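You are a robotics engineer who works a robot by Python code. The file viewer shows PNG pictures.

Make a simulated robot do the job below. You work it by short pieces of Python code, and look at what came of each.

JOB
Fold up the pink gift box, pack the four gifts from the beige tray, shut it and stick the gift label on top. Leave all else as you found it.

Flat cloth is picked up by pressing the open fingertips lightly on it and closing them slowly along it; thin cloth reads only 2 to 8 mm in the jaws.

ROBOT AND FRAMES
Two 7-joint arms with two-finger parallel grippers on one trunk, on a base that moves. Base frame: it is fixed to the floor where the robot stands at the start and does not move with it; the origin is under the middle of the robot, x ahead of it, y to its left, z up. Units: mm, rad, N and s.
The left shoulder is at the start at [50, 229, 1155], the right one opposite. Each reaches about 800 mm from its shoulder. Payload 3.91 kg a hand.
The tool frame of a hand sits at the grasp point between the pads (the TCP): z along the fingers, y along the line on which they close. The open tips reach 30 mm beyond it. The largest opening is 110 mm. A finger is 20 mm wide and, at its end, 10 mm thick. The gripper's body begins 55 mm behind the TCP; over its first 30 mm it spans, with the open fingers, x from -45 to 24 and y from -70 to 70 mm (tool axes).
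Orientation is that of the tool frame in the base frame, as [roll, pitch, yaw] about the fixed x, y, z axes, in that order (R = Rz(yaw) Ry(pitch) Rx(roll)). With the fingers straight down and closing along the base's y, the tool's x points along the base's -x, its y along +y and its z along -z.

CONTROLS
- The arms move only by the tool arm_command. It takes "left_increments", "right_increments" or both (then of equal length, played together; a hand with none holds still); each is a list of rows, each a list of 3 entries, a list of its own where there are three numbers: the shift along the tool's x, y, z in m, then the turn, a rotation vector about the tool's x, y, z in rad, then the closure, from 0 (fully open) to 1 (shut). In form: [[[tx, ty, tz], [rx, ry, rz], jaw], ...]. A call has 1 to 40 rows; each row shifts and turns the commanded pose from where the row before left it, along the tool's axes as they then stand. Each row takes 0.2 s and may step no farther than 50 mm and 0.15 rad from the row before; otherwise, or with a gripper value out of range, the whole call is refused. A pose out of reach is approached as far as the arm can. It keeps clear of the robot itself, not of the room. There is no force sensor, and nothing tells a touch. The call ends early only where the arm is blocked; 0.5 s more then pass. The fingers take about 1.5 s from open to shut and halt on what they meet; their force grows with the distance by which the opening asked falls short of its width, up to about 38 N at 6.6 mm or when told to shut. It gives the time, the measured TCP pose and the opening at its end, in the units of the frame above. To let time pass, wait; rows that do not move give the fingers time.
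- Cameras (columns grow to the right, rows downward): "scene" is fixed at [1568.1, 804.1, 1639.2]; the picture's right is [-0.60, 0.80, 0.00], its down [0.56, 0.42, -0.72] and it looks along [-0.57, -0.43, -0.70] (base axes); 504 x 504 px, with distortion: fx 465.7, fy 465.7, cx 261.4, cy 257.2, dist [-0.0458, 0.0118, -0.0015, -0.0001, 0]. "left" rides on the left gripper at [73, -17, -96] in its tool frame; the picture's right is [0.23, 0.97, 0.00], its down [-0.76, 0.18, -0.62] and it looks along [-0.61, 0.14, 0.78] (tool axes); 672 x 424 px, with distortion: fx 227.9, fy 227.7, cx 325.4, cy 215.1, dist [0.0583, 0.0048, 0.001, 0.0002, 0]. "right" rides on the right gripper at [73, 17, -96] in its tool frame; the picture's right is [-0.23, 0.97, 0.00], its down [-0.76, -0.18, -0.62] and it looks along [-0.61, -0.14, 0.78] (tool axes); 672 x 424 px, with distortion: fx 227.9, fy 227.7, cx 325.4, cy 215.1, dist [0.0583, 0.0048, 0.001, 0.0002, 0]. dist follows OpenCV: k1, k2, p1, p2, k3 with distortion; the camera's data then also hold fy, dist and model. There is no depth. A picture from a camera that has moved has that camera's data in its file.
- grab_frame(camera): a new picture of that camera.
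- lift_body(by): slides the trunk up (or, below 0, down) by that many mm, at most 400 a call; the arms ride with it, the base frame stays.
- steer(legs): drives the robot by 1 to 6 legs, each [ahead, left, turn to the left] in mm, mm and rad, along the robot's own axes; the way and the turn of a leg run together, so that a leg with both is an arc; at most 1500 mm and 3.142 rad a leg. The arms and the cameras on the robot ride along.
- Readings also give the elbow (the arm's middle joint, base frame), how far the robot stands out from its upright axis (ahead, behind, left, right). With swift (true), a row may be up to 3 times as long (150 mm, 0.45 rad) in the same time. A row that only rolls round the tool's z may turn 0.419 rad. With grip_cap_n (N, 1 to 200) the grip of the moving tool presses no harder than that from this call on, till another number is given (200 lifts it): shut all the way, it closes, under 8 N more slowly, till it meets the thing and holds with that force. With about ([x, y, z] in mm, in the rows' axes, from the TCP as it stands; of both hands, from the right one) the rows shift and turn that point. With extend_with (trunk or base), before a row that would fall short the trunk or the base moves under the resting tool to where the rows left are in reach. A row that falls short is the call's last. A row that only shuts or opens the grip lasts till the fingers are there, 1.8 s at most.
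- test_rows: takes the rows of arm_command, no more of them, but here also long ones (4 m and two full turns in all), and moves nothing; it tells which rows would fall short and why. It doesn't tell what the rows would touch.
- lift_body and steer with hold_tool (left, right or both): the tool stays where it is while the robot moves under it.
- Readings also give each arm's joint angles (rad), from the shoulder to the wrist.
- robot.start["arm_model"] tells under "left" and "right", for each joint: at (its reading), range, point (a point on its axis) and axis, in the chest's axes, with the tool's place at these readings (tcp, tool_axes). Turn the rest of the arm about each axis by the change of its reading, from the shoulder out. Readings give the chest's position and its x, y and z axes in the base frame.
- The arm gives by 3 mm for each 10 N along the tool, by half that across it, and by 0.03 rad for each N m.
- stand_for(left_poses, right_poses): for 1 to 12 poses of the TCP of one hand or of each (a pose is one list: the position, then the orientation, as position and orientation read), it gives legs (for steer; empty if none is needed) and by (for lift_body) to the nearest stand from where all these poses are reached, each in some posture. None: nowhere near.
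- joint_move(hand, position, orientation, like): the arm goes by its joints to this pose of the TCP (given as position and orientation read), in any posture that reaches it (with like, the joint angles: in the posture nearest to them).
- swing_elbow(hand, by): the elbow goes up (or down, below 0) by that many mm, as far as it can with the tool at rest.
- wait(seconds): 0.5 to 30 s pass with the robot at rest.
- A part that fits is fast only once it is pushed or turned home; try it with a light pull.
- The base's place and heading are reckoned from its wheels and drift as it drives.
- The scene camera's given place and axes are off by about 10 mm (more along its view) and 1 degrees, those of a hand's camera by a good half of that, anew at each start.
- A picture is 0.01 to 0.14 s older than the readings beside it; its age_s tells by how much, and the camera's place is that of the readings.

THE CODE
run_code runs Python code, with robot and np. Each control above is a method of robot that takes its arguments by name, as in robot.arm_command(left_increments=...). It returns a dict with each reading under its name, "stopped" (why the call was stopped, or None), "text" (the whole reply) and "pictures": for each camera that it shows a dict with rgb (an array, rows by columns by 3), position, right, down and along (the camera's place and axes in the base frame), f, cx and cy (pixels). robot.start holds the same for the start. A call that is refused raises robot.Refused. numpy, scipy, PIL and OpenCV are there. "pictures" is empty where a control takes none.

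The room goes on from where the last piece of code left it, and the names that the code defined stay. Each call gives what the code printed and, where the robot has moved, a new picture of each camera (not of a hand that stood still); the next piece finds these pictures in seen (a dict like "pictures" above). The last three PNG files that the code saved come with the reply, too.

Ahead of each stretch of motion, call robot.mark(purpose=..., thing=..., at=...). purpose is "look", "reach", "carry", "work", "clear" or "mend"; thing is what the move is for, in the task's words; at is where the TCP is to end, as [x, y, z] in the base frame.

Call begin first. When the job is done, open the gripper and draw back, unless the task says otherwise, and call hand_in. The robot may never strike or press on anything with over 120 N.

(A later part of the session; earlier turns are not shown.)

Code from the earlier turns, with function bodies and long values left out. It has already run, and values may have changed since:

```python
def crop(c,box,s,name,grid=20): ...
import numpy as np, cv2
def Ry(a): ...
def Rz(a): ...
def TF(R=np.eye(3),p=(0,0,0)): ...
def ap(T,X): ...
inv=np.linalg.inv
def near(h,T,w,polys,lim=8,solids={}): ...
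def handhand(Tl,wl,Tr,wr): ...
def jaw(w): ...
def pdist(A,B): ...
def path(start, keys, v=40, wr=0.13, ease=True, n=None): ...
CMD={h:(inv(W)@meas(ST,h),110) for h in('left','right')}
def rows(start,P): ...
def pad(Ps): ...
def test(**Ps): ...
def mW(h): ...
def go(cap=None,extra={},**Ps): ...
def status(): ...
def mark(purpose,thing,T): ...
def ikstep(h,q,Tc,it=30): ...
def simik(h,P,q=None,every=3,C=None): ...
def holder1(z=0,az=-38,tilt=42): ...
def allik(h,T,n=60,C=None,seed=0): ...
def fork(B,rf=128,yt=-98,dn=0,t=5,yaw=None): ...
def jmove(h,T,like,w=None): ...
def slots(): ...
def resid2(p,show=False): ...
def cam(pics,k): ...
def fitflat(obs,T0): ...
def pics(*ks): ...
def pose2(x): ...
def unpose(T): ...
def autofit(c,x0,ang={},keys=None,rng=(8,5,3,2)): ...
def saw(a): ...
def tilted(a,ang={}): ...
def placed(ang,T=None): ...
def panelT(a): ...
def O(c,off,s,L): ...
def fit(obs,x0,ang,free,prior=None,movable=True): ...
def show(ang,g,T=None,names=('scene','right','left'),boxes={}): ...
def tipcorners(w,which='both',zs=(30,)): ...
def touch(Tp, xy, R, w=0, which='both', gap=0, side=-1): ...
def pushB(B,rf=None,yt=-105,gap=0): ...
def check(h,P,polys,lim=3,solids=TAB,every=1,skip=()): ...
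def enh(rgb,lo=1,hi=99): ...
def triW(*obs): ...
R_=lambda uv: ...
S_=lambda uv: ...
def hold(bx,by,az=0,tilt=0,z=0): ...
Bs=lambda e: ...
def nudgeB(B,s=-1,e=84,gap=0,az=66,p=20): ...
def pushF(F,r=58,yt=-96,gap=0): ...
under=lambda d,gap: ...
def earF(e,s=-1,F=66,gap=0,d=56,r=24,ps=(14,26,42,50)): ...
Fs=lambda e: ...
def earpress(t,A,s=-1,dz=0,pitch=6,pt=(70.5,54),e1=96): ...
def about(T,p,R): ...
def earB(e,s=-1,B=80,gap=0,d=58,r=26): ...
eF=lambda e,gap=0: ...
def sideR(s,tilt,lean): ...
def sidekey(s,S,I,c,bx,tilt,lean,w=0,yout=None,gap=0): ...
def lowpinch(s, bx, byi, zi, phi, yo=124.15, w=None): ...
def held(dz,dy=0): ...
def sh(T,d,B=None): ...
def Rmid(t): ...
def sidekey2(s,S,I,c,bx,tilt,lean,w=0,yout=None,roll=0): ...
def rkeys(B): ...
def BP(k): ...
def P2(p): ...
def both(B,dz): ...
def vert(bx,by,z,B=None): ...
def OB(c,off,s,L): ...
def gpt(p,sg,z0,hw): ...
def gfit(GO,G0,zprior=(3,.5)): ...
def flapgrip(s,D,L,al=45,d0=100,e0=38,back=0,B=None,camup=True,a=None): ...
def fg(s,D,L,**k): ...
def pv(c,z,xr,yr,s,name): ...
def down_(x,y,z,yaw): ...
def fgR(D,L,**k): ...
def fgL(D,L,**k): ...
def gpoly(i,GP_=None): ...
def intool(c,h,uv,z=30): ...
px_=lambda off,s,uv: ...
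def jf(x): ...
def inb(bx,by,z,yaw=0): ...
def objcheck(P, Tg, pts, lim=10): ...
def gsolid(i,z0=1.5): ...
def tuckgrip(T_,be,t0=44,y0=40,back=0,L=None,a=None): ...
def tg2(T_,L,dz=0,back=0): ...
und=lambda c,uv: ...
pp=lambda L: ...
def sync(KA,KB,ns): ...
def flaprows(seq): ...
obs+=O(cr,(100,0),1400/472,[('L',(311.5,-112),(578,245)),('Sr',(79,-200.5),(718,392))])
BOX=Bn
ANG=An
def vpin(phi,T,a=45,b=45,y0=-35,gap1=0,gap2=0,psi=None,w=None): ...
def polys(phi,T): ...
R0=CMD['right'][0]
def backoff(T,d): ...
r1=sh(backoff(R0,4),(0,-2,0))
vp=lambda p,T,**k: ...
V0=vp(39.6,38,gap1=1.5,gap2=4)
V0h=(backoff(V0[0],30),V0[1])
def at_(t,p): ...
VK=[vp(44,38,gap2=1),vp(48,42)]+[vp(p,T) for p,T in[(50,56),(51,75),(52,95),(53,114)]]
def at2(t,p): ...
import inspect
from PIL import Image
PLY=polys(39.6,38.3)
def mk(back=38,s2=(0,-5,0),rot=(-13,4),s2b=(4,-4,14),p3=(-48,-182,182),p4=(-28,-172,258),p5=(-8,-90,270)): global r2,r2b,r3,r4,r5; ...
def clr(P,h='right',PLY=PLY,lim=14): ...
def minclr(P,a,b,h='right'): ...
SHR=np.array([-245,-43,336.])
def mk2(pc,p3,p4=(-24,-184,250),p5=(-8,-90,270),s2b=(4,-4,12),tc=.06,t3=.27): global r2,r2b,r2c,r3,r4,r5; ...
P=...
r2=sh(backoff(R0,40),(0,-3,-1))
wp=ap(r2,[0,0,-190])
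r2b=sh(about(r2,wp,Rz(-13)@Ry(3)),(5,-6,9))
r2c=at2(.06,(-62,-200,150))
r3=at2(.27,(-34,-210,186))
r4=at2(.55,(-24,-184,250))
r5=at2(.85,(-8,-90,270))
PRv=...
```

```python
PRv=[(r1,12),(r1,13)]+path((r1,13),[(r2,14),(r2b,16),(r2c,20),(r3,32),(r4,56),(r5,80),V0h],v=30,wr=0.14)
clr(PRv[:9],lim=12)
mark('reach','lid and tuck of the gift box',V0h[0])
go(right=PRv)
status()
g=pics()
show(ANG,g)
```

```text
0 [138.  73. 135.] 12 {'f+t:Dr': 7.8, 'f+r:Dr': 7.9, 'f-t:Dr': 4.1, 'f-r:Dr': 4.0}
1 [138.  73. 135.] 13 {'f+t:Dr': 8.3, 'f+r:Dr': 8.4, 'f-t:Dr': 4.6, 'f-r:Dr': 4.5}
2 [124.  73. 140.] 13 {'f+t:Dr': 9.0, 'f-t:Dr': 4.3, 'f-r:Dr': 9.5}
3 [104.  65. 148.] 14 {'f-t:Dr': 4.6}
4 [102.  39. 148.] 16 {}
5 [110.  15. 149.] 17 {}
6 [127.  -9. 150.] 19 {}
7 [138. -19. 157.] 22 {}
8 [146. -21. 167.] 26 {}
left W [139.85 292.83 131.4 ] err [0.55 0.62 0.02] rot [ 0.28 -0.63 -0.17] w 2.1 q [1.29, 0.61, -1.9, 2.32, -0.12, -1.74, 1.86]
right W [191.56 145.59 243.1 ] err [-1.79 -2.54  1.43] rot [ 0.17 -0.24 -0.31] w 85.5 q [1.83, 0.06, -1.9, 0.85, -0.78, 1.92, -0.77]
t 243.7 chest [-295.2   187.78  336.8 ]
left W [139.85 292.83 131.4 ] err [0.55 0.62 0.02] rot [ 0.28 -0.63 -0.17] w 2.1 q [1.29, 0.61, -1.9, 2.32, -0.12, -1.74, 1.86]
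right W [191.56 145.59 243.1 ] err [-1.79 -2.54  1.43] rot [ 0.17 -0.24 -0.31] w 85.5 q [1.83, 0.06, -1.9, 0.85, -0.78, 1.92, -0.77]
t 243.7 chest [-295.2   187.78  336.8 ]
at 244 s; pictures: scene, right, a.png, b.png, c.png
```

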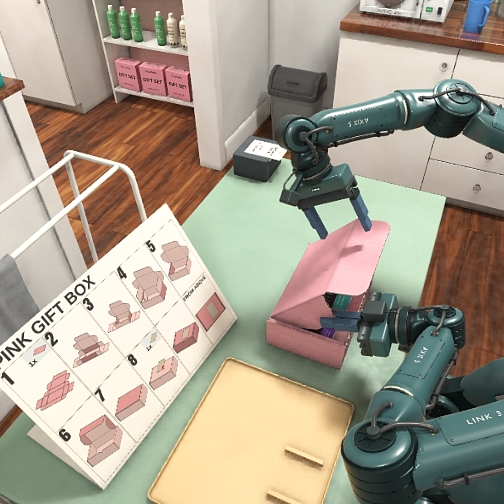

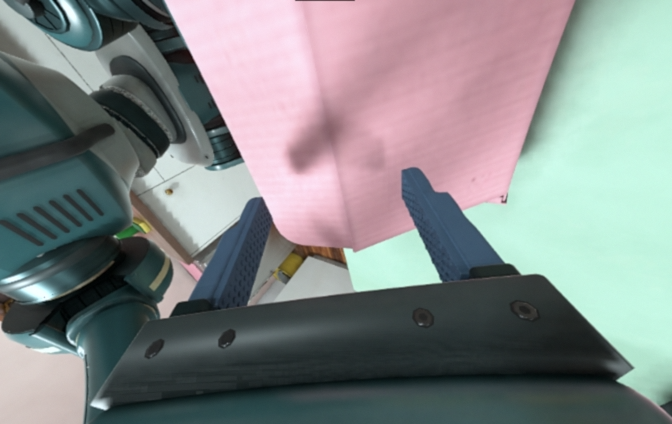

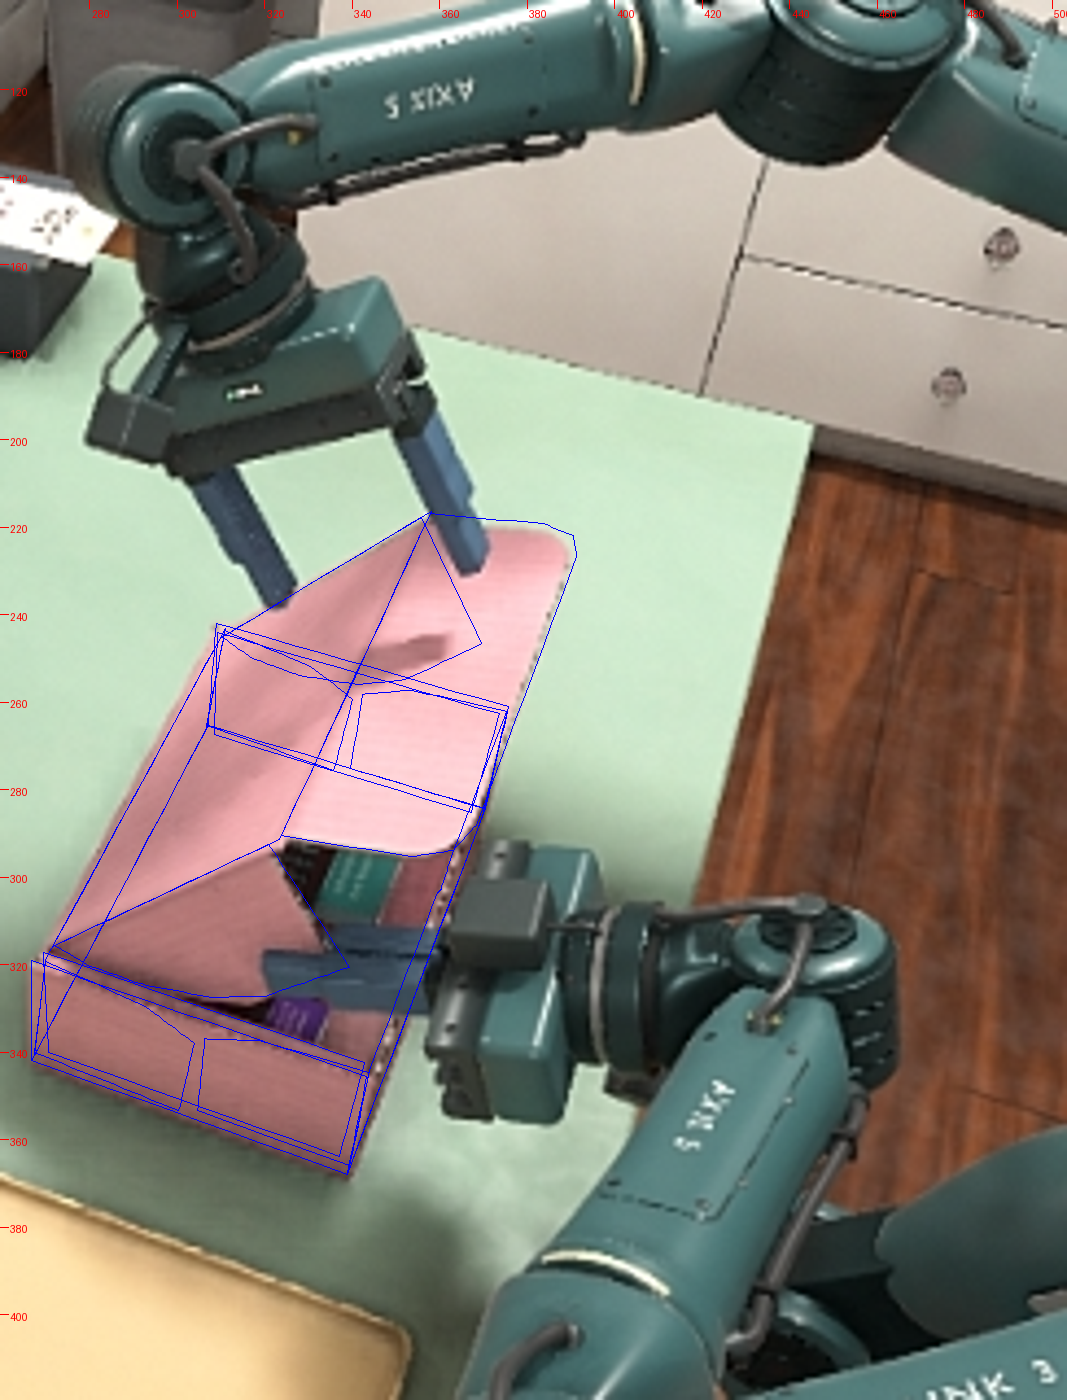

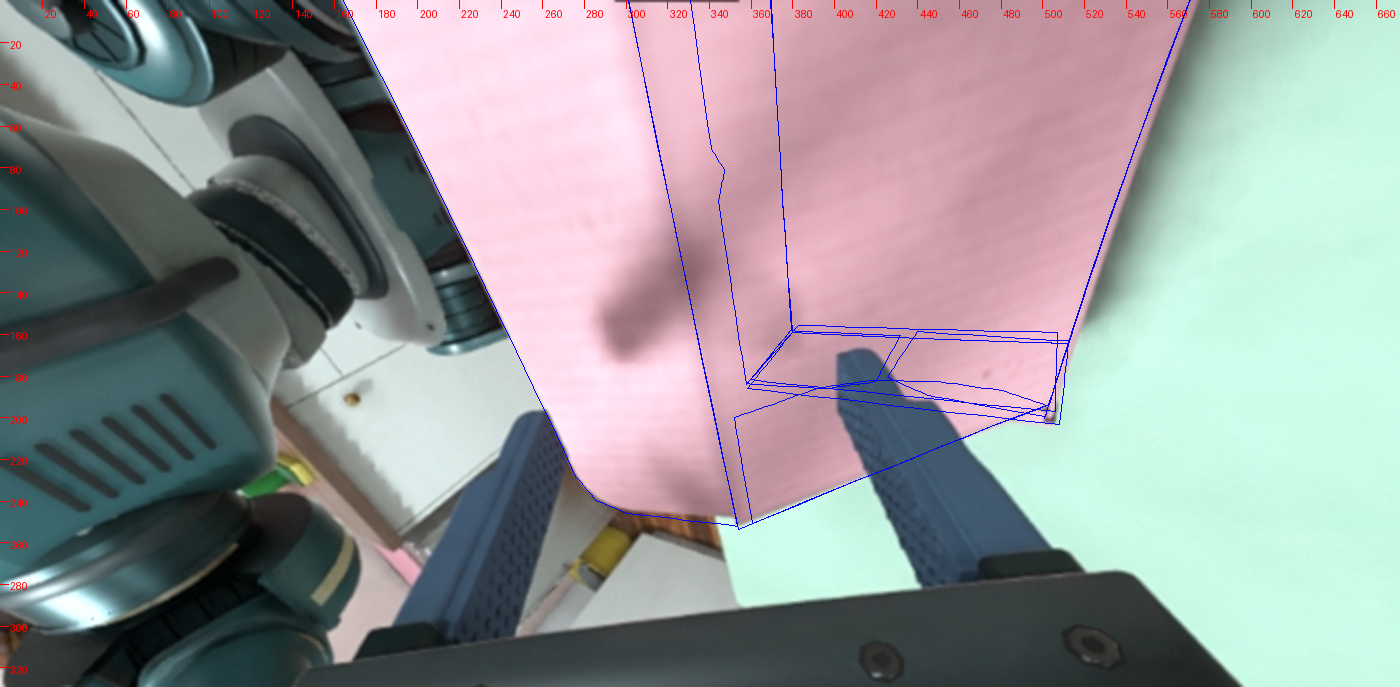

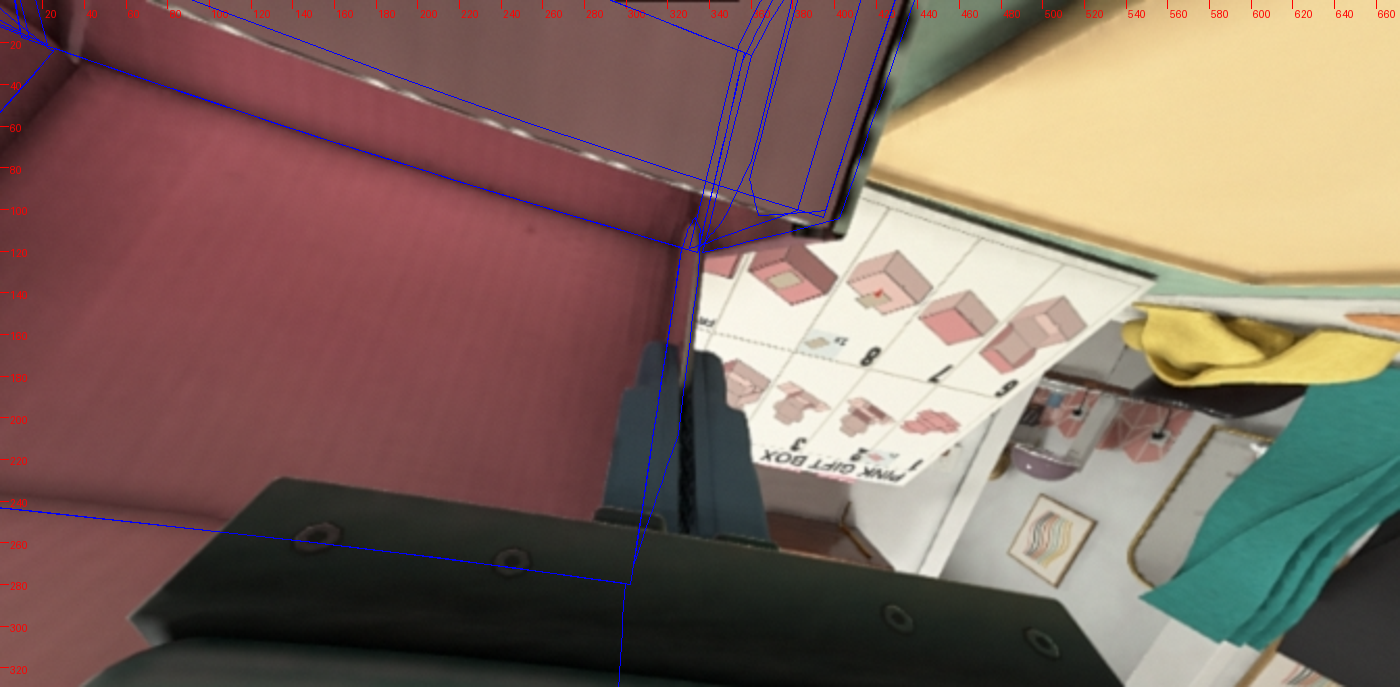

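```python
L0_=CMD['left'][0].copy(); print(L0_[:3,:3].T)
SHL=np.array([-245,417,336.])
l1=sh(backoff(L0_,4),(0,2,0))
l2=sh(backoff(L0_,40),(0,3,-3)); wp=ap(l2,[0,0,-190])
l2b=sh(about(l2,wp,Rz(13)@Ry(2)),(5,6,3))
def Lp(p,yaw,pit): return TF(Rz(yaw)@Ry(pit)@L0_[:3,:3],p)
l3=Lp((135,392,146),16,5); l4=Lp((160,455,175),12,14); l5=Lp((150,520,235),5,25)
PLo=[(l1,12),(l1,13)]+path((l1,13),[(l2,14),(l2b,16),(l3,18),(l4,20),(l5,20)],v=32,wr=0.14)
clr(PLo,'left',lim=20)
print([round(np.linalg.norm(ap(T,[0,0,-190])-SHL)) for T,w in PLo])
test(left=PLo)
simik('left',PLo)
Pd=path(CMD['right'],[(V0[0],V0[1],14)],v=14)
print(len(Pd))
print(VK if not isinstance(VK,list) else [(k[0][:3,3].round(1),round(k[1],1)) if isinstance(k[0],np.ndarray) else k for k in VK])
```

```text
[[-0.34 -0.05 -0.94]
 [-0.04  1.   -0.03]
 [ 0.94  0.03 -0.34]]
0 [136. 294. 133.] 12 {'conn:T': 16.4, 'f+t:Dl': 8.4, 'f+r:Dl': 8.3, 'f-t:Dl': 3.5, 'f-r:Dl': 3.6}
1 [136. 294. 133.] 13 {'conn:T': 16.4, 'f+t:Dl': 8.9, 'f+r:Dl': 8.8, 'f-t:Dl': 4.0, 'f-r:Dl': 4.1}
2 [120. 294. 137.] 13 {'f+t:Dl': 9.6, 'f+r:Dl': 14.7, 'f-t:Dl': 3.8, 'f-r:Dl': 11.9}
3 [101. 305. 141.] 14 {'f-t:Dl': 4.9}
4 [ 99. 332. 139.] 16 {}
5 [111. 358. 141.] 17 {}
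6 [129. 384. 145.] 18 {}
7 [142. 410. 154.] 19 {}
8 [153. 437. 167.] 19 {}
9 [159. 463. 182.] 20 {}
10 [155. 486. 203.] 20 {}
11 [152. 509. 224.] 20 {}
12 [150. 520. 235.] 20 {}
[276, 276, 263, 247, 246, 247, 252, 251, 252, 257, 259, 270, 278]
every row is in reach
0 [1.29, 0.62, -1.88, 2.34, -0.11, -1.76, 1.86] 0.0 0.0 el [302. 393. -80.]
3 [1.21, 0.61, -1.85, 2.44, -0.14, -1.92, 1.83] 0.0 0.0 el [296. 392. -97.]
6 [1.18, 0.83, -1.68, 2.42, -0.0, -1.87, 1.81] 0.0 0.0 el [256. 445. -86.]
9 [1.36, 1.21, -1.53, 2.41, 0.45, -1.43, 1.56] 0.0 0.0 el [175. 512. -26.]
12 [1.53, 1.45, -1.4, 2.33, 0.98, -1.26, 1.11] 0.0 0.0 el [106. 535.   1.]
3
[(array([166.2, 148.2, 207. ]), 84.3), (array([156. , 148.3, 197.9]), 83.0), (array([148.9, 148.3, 189.2]), 78.8), (array([144.8, 148.3, 180.4]), 71.2), (array([143.1, 148.3, 171.7]), 61.2), (array([143.2, 148.3, 164.4]), 50.0)]
at 244 s; pictures: scene
```

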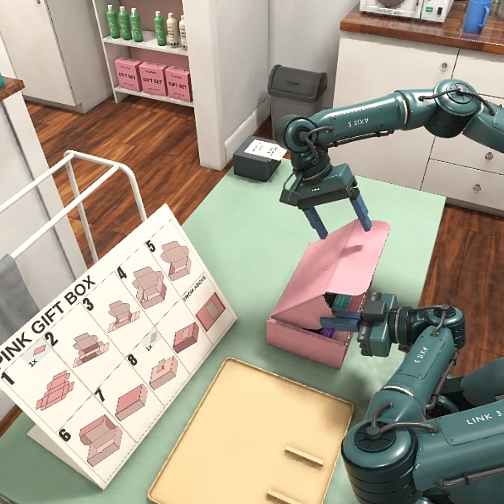

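```python
PLall=[(CMD['left'][0],0)]*3+PLo
PRall=Pd+[Pd[-1]]*(len(PLall)-len(Pd))
mark('reach','lid and tuck of the gift box',V0[0])
go(left=PLall,right=PRall)
g=pics()
show(ANG,g,names=('scene','right'))
```

```text
left W [151.96 520.23 234.8 ] err [ 1.96  0.23 -0.2 ] rot [-0.01 -0.58 -0.22] w 19.9 q [1.49, 1.46, -1.35, 2.33, 0.98, -1.26, 1.1]
right W [177.23 148.88 216.9 ] err [-0.37  0.69  0.76] rot [ 0.17 -0.24 -0.31] w 85.5 q [1.82, 0.11, -1.9, 0.98, -0.79, 1.84, -0.72]
t 247.4 chest [-294.1   185.96  334.  ]
at 247 s; pictures: scene, right, left, a.png, b.png
```

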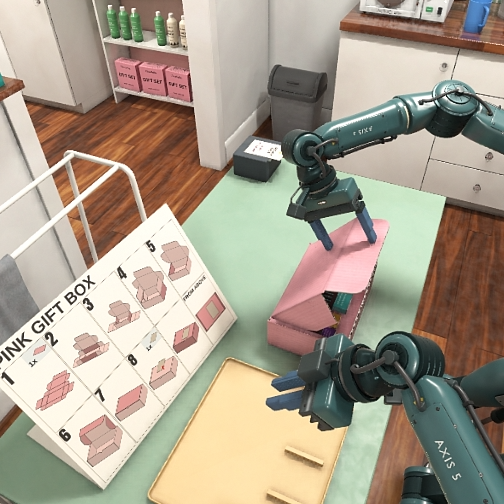

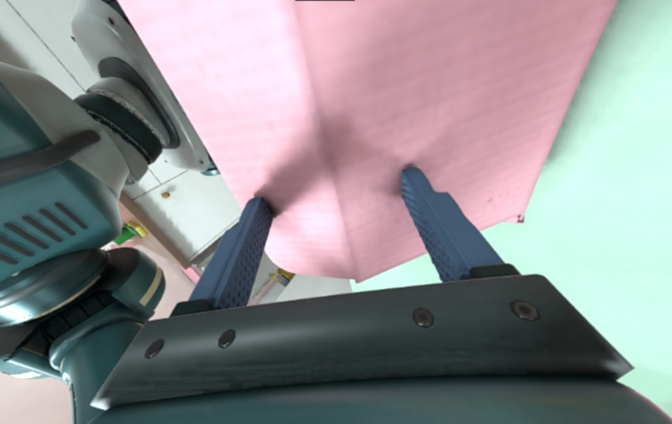

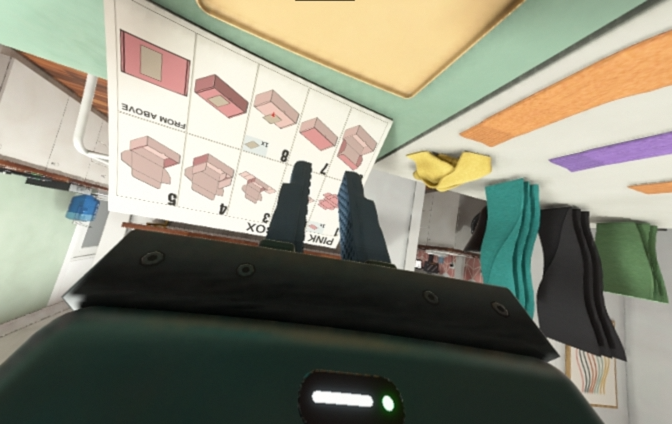

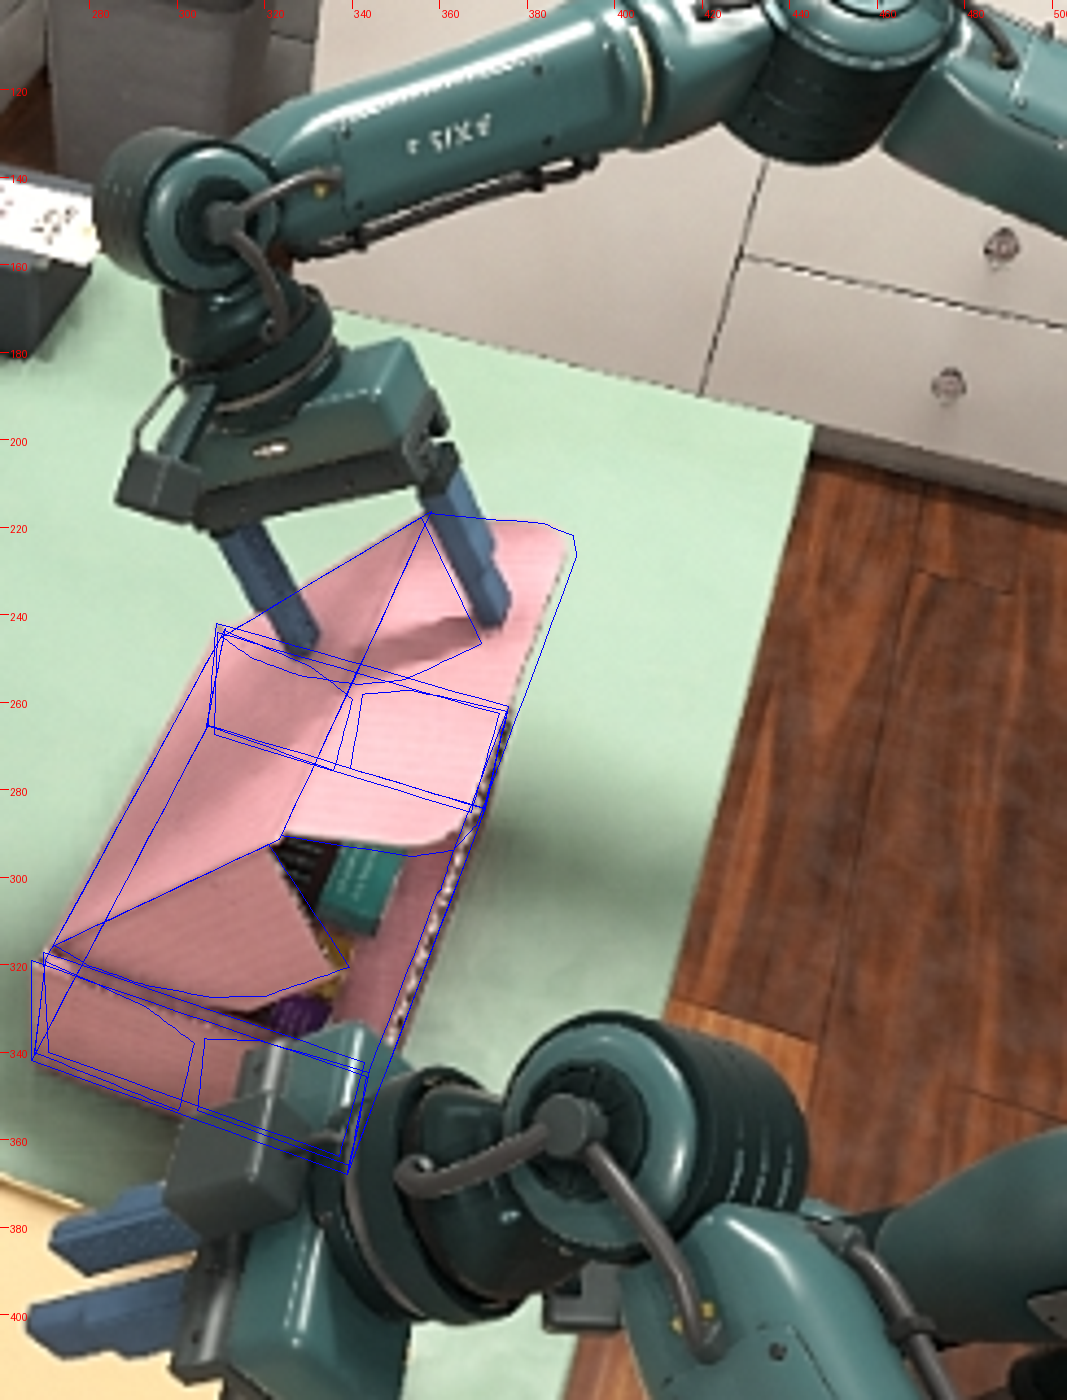

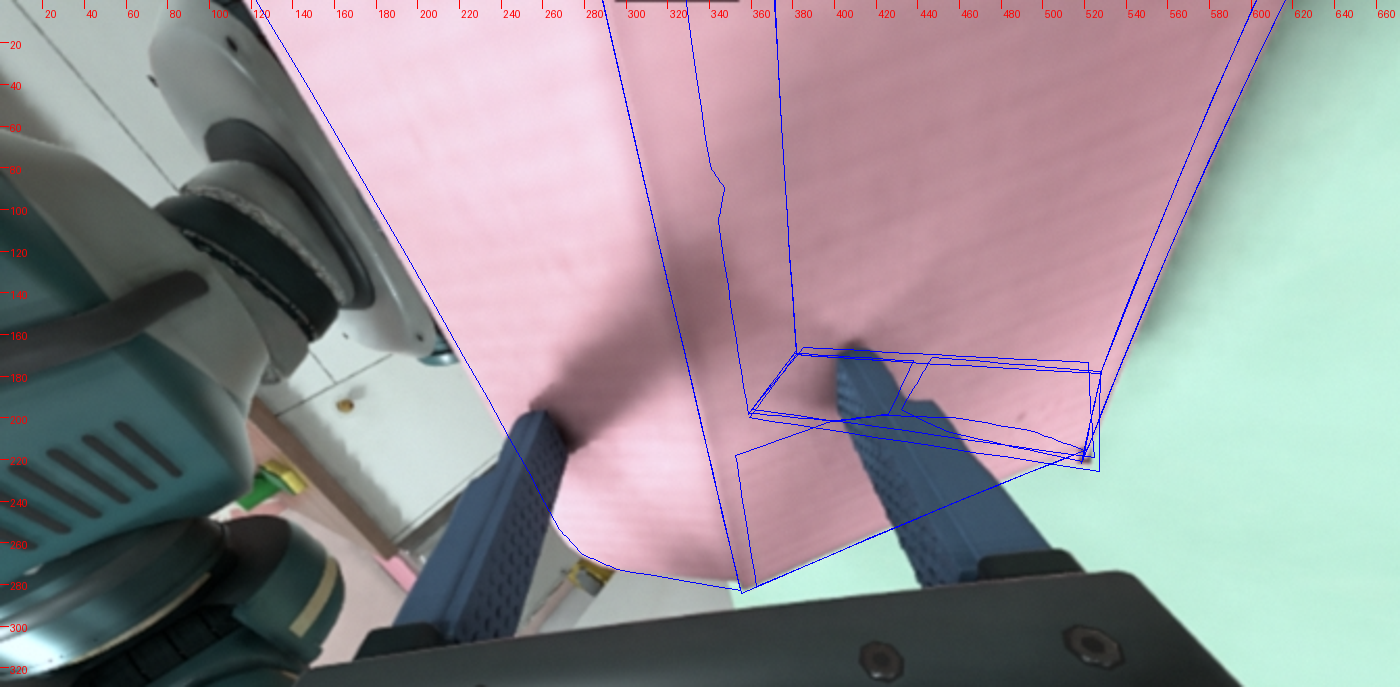

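```python
cs=cam(g,'scene')
crop(cs,(255,280,355,360),12,'a.png',grid=10)
# average several frames for less noise
fr=[robot.grab_frame(camera='scene')['pictures']['scene']['rgb'].astype(float) for _ in range(6)]
im=Image.fromarray(np.clip(np.mean(fr,0),0,255).astype(np.uint8)).crop((255,280,355,360)).resize((1200,960),Image.LANCZOS); im.save('b.png')
```

```text
at 247 s; pictures: a.png, b.png
```

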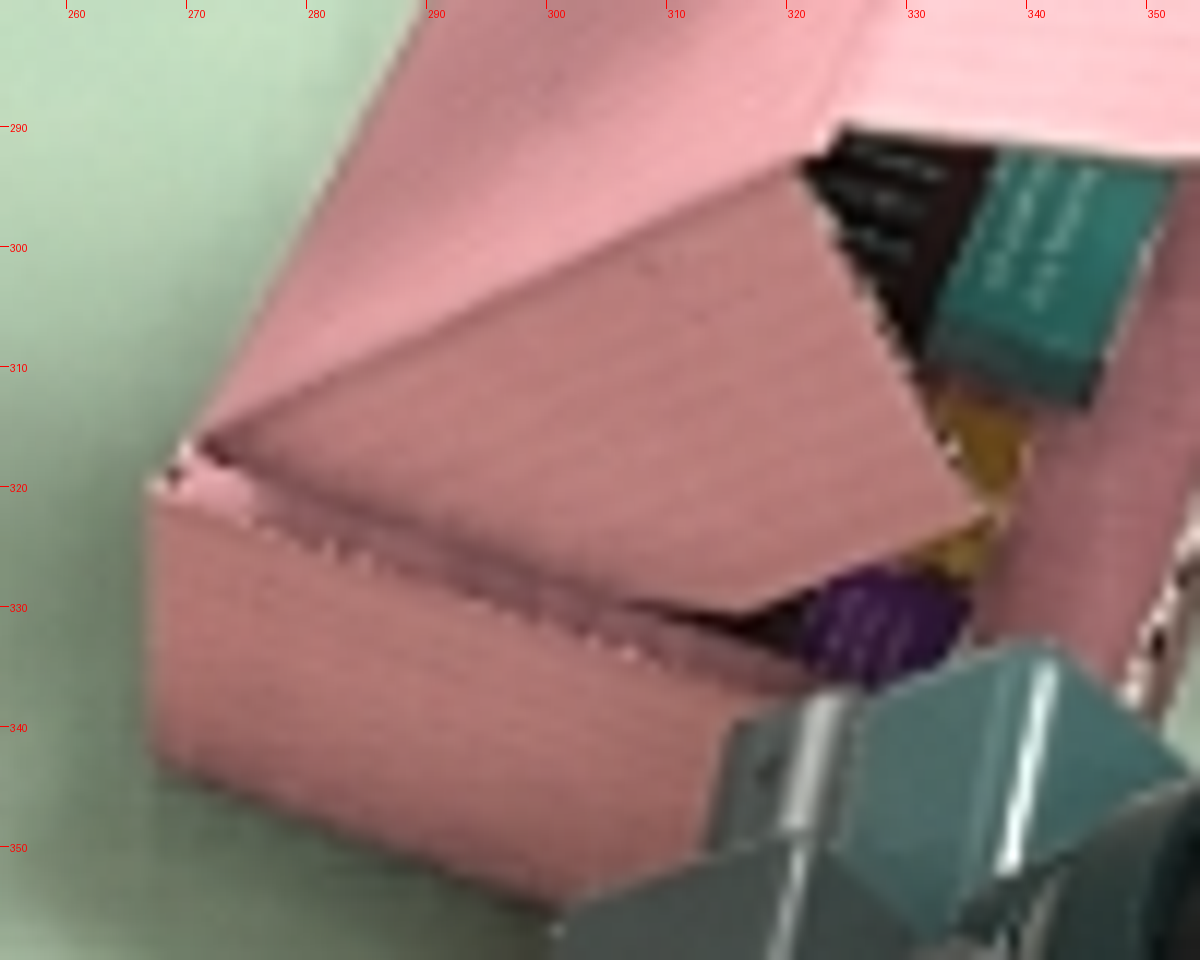

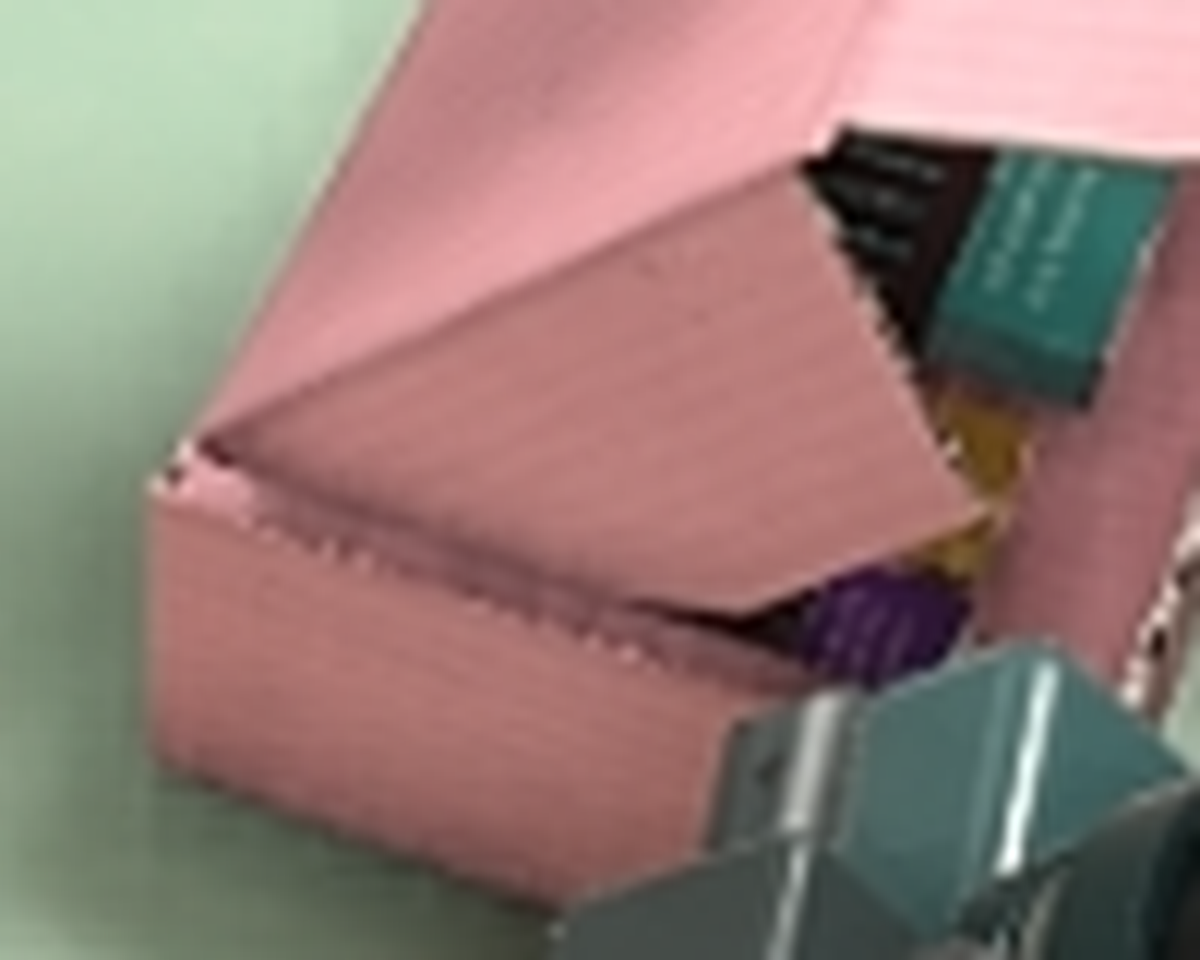

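```python
for ph in (38,40,45,53,65,90):
    pl=polys(ph,90)
    print(ph,[tuple(v) for v in (ap(inv(BOX),pl['Dr'])[:,[0,2]]).round(0)])
print({k:ap(inv(BOX),v).round(1).tolist() for k,v in polys(90,90).items() if k in('F','T','L','B')})
for k in VK: print(k[0][:3,3].round(1),k[0][:3,2].round(2),round(k[1],1))
for ph,T in [(53,114),(55,112),(57,110),(60,108),(62,105),(65,100),(68,97)]:
    pl=polys(ph,T); t=ap(inv(BOX),pl['T']); 
    tp=t[np.argmin(t[:,2])]; v=vp(ph,T)
    print(ph,T,'tip',tp[[0,2]].round(1),'TCP',v[0][:3,3].round(1),v[0][:3,2].round(2),round(v[1],1),near('right',v[0],v[1],pl,lim=12))
```

```text
38 [(np.float64(72.0), np.float64(81.0)), (np.float64(55.0), np.float64(73.0)), (np.float64(28.0), np.float64(73.0)), (np.float64(-3.0), np.float64(80.0)), (np.float64(-27.0), np.float64(93.0)), (np.float64(-60.0), np.float64(132.0)), (np.float64(-18.0), np.float64(196.0))]
40 [(np.float64(72.0), np.float64(81.0)), (np.float64(55.0), np.float64(73.0)), (np.float64(28.0), np.float64(71.0)), (np.float64(-3.0), np.float64(77.0)), (np.float64(-27.0), np.float64(90.0)), (np.float64(-61.0), np.float64(128.0)), (np.float64(-22.0), np.float64(192.0))]
45 [(np.float64(72.0), np.float64(80.0)), (np.float64(56.0), np.float64(71.0)), (np.float64(29.0), np.float64(67.0)), (np.float64(-3.0), np.float64(71.0)), (np.float64(-28.0), np.float64(81.0)), (np.float64(-65.0), np.float64(116.0)), (np.float64(-31.0), np.float64(184.0))]
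53 [(np.float64(72.0), np.float64(80.0)), (np.float64(57.0), np.float64(69.0)), (np.float64(31.0), np.float64(61.0)), (np.float64(-1.0), np.float64(60.0)), (np.float64(-27.0), np.float64(67.0)), (np.float64(-69.0), np.float64(96.0)), (np.float64(-45.0), np.float64(168.0))]
65 [(np.float64(72.0), np.float64(80.0)), (np.float64(60.0), np.float64(66.0)), (np.float64(36.0), np.float64(53.0)), (np.float64(5.0), np.float64(45.0)), (np.float64(-22.0), np.float64(47.0)), (np.float64(-69.0), np.float64(66.0)), (np.float64(-61.0), np.float64(142.0))]
90 [(np.float64(72.0), np.float64(79.0)), (np.float64(67.0), np.float64(61.0)), (np.float64(51.0), np.float64(39.0)), (np.float64(26.0), np.float64(19.0)), (np.float64(1.0), np.float64(9.0)), (np.float64(-50.0), np.float64(7.0)), (np.float64(-74.0), np.float64(79.0))]
{'F': [[-79.0, -120.0, 1.1], [-79.1, -120.0, 79.1], [-79.1, -11.0, 79.1], [-79.1, 0.0, 69.1], [-79.1, 11.0, 79.1], [-79.1, 120.0, 79.1], [-79.0, 120.0, 1.1]], 'B': [[79.0, -120.0, 1.1], [73.1, -120.0, 79.4], [73.1, 120.0, 79.4], [79.0, 120.0, 1.1]], 'L': [[73.1, -112.0, 79.4], [-80.9, -112.0, 79.4], [-80.9, 112.0, 79.4], [73.1, 112.0, 79.4]], 'T': [[-80.9, -110.0, 79.4], [-80.9, -110.0, 25.9], [-80.9, -103.0, 10.9], [-80.9, -88.0, 5.9], [-80.9, 88.0, 5.9], [-80.9, 103.0, 10.9], [-80.9, 110.0, 25.9], [-80.9, 110.0, 79.4]]}
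[166.2 148.2 207. ] [-0.44  0.   -0.9 ] 84.3
[156.  148.3 197.9] [-0.33  0.   -0.94] 83.0
[148.9 148.3 189.2] [-0.17  0.   -0.98] 78.8
[144.8 148.3 180.4] [ 0.03 -0.   -1.  ] 71.2
[143.1 148.3 171.7] [ 0.24 -0.   -0.97] 61.2
[143.2 148.3 164.4] [ 0.43 -0.   -0.9 ] 50.0
53 114 tip [-66.4 100.4] TCP [143.2 148.3 164.4] [ 0.43 -0.   -0.9 ] 50.0 {'f+t:L': 1.5, 'f-t:T': 1.5}
55 112 tip [-69.6  96.1] TCP [140.1 148.3 160.5] [ 0.45 -0.   -0.89] 51.3 {'f+t:L': 1.5, 'f-t:T': 1.5}
57 110 tip [-72.6  91.6] TCP [137.1 148.3 156.4] [ 0.46 -0.   -0.89] 52.5 {'f+t:L': 1.5, 'f-t:T': 1.5}
60 108 tip [-75.5  84.5] TCP [132.9 148.4 149.9] [ 0.49 -0.   -0.87] 53.7 {'f+t:L': 1.5, 'f-t:T': 1.5}
62 105 tip [-79.4  80.1] TCP [130.2 148.4 145.9] [ 0.49 -0.   -0.87] 55.5 {'f+t:L': 1.5, 'f-t:T': 1.5}
65 100 tip [-85.5  73.5] TCP [126.2 148.4 139.8] [ 0.49 -0.   -0.87] 58.4 {'f+t:L': 1.5, 'f-t:T': 1.5}
68 97 tip [-88.7  66.1] TCP [122.8 148.4 133.1] [ 0.51 -0.   -0.86] 60.1 {'f+t:L': 1.5, 'f-t:T': 1.5}
at 247 s; pictures: none, as the robot has not moved
```

```python
from scipy.interpolate import PchipInterpolator as PCH
def quant(P,w0):
    out=[];wl=w0
    for i,(T,w) in enumerate(P):
        if abs(w-wl)>=3.05: wl=w
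        out.append((T,wl))
    return out
ks=np.array([(0,39.6,38),(1,41,41),(2,43,46),(4,46.5,60),(6,49.5,77),(8,52,94),(10,54.5,107),(11,56,111.5),(12,57,114)])
f=PCH(ks[:,0],ks[:,1:]); SQ=[f(i) for i in range(1,13)]
PV=[vp(a,b) for a,b in SQ]
PV=quant(PV,CMD['right'][1])
for (a,b),(T,w) in zip(SQ,PV):
    pl=polys(a,b); t=ap(inv(BOX),pl['T'])[2:6].mean(0)
    print(round(a,1),round(b,1),T[:3,3].round(1),T[:3,2].round(2),round(w,1),round(vp(a,b)[1],1),near('right',T,w,pl,lim=12))
test(right=PV)
```

```text
41.0 41.0 [171.6 148.2 211. ] [-0.45  0.   -0.89] 85.7 83.2 {'f+t:L': 1.6, 'f-t:T': 1.5}
43.0 46.0 [165.6 148.2 206.1] [-0.38  0.   -0.92] 81.9 81.9 {'f+t:L': 1.4, 'f-t:T': 1.4}
44.8 52.5 [160.  148.3 200.7] [-0.29  0.   -0.96] 81.9 79.9 {'f+t:L': 1.6, 'f-t:T': 1.5}
46.5 60.0 [155.1 148.3 194.9] [-0.2   0.   -0.98] 77.4 77.4 {'f+t:L': 1.5, 'f-t:T': 1.4}
48.1 68.3 [150.8 148.3 188.9] [-0.09  0.   -1.  ] 74.1 74.1 {'f+t:L': 1.5, 'f-t:T': 1.5}
49.5 77.0 [147.4 148.3 183. ] [ 0.02 -0.   -1.  ] 70.3 70.3 {'f+t:L': 1.5, 'f-t:T': 1.5}
50.8 85.8 [144.9 148.3 177.3] [ 0.13 -0.   -0.99] 66.1 66.1 {'f+t:L': 1.5, 'f-t:T': 1.5}
52.0 94.0 [143.1 148.3 172.1] [ 0.23 -0.   -0.97] 61.8 61.8 {'f+t:L': 1.5, 'f-t:T': 1.5}
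53.2 101.0 [141.6 148.3 167.3] [ 0.31 -0.   -0.95] 57.8 57.8 {'f+t:L': 1.5, 'f-t:T': 1.5}
54.5 107.0 [140.2 148.3 162.8] [ 0.39 -0.   -0.92] 54.3 54.3 {'f+t:L': 1.5, 'f-t:T': 1.5}
56.0 111.5 [138.6 148.3 158.3] [ 0.46 -0.   -0.89] 54.3 51.6 {'f+t:L': 2.3, 'f-t:T': 2.2}
57.0 114.0 [137.6 148.3 155.5] [ 0.5  -0.   -0.87] 50.0 50.0 {'f+t:L': 1.5, 'f-t:T': 1.5}
every row is in reach
at 247 s; pictures: scene
```

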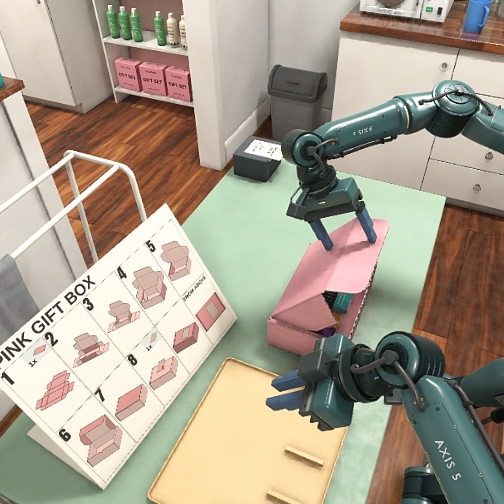

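```python
mark('work','lid and tuck of the gift box',PV[-1][0])
go(right=PV)
g=pics()
ANG.update(L=57+90-ANG['B'],T=114,Dl=88,Dr=88)
show(ANG,g,names=('scene','right'))
```

```text
left W [151.64 520.2  234.6 ] err [ 1.64  0.2  -0.4 ] rot [-0.01 -0.58 -0.22] w 19.9 q [1.48, 1.46, -1.35, 2.33, 0.97, -1.26, 1.1]
right W [136.58 148.08 157.  ] err [-0.98 -0.25  1.54] rot [ 0.17  0.06 -0.03] w 49.5 q [2.14, 0.23, -2.18, 2.07, -1.84, 1.02, 0.33]
t 250.2 chest [-295.16  185.4   338.2 ]
at 250 s; pictures: scene, right, a.png, b.png
```

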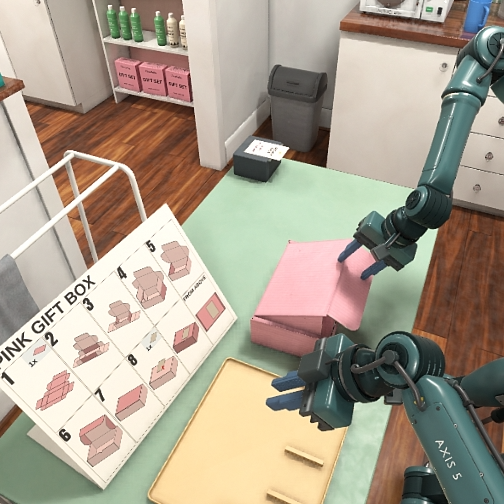

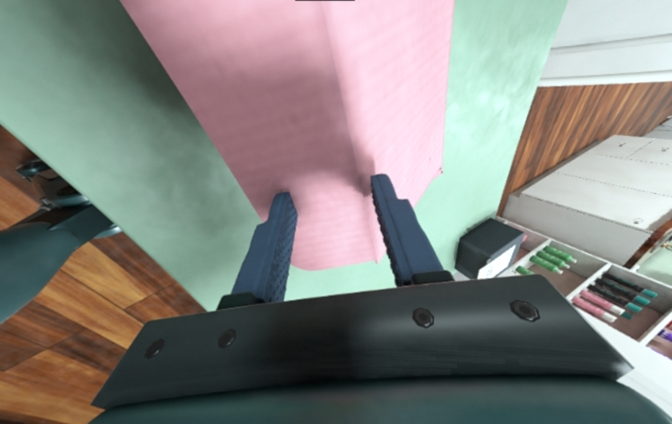

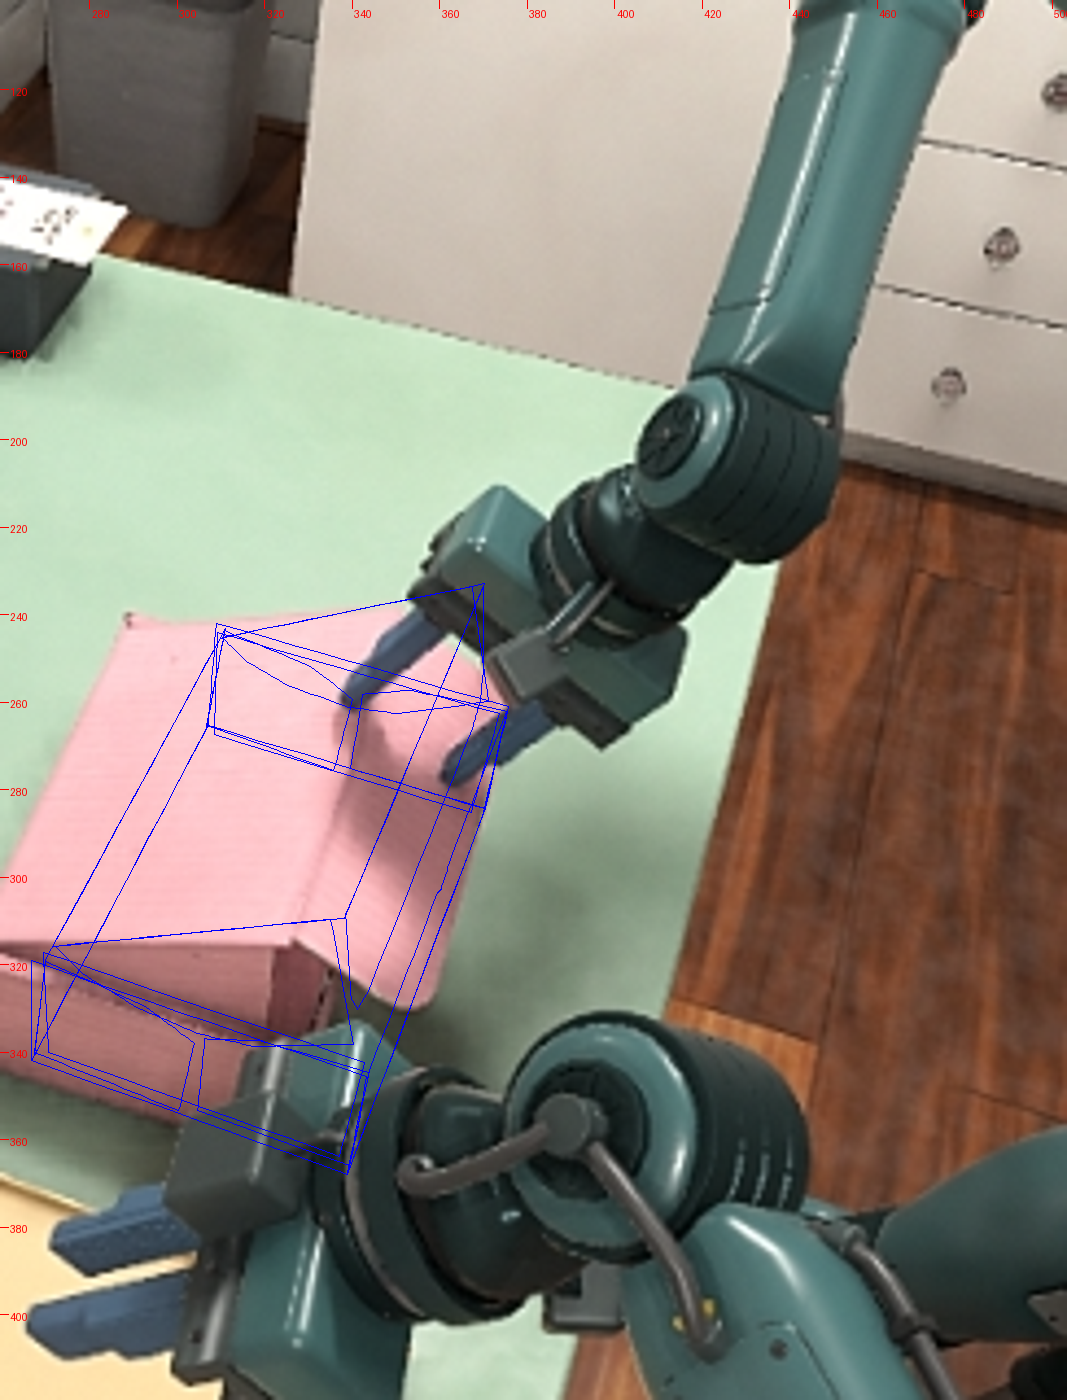

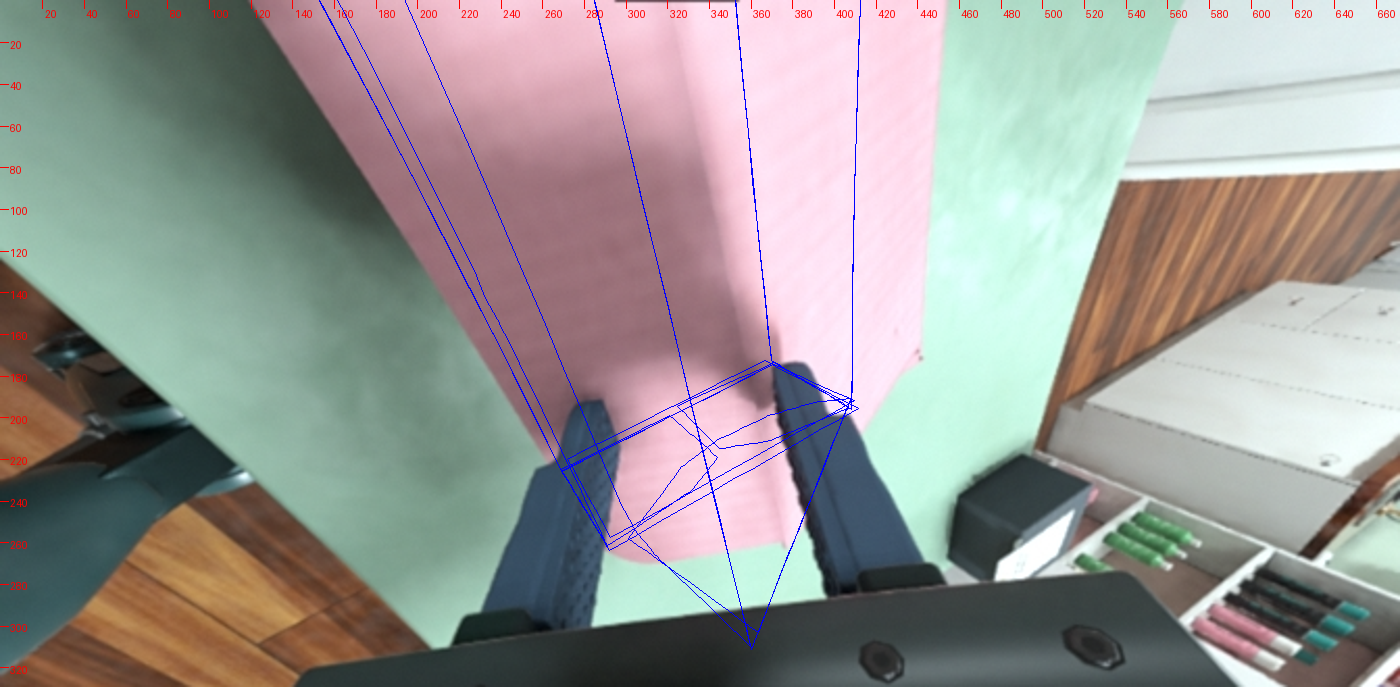

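```python
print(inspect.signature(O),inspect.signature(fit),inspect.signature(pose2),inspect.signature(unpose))
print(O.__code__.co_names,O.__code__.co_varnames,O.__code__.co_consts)
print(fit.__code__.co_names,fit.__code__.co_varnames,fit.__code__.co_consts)
print([ (type(o), [type(x) if not isinstance(x,(str,tuple,float,int)) else x for x in o]) for o in obs[:3]])
cs=cam(g,'scene'); cr=cam(g,'right')
crop(cs,(240,225,390,365),8,'a.png',grid=10)
crop(cr,(220,120,480,300),5,'b.png',grid=10)
```

```text
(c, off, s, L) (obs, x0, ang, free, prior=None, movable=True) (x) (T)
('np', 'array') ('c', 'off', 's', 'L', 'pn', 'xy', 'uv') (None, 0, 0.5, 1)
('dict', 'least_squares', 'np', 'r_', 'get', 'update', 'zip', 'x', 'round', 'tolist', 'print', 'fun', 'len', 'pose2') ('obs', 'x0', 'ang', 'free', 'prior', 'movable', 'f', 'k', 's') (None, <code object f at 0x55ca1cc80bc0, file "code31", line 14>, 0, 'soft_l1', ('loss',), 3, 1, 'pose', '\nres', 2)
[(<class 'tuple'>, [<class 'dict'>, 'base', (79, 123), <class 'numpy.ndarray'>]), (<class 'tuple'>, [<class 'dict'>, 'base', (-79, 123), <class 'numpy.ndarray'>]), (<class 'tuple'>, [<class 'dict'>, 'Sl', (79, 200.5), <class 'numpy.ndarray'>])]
at 250 s; pictures: a.png, b.png
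```

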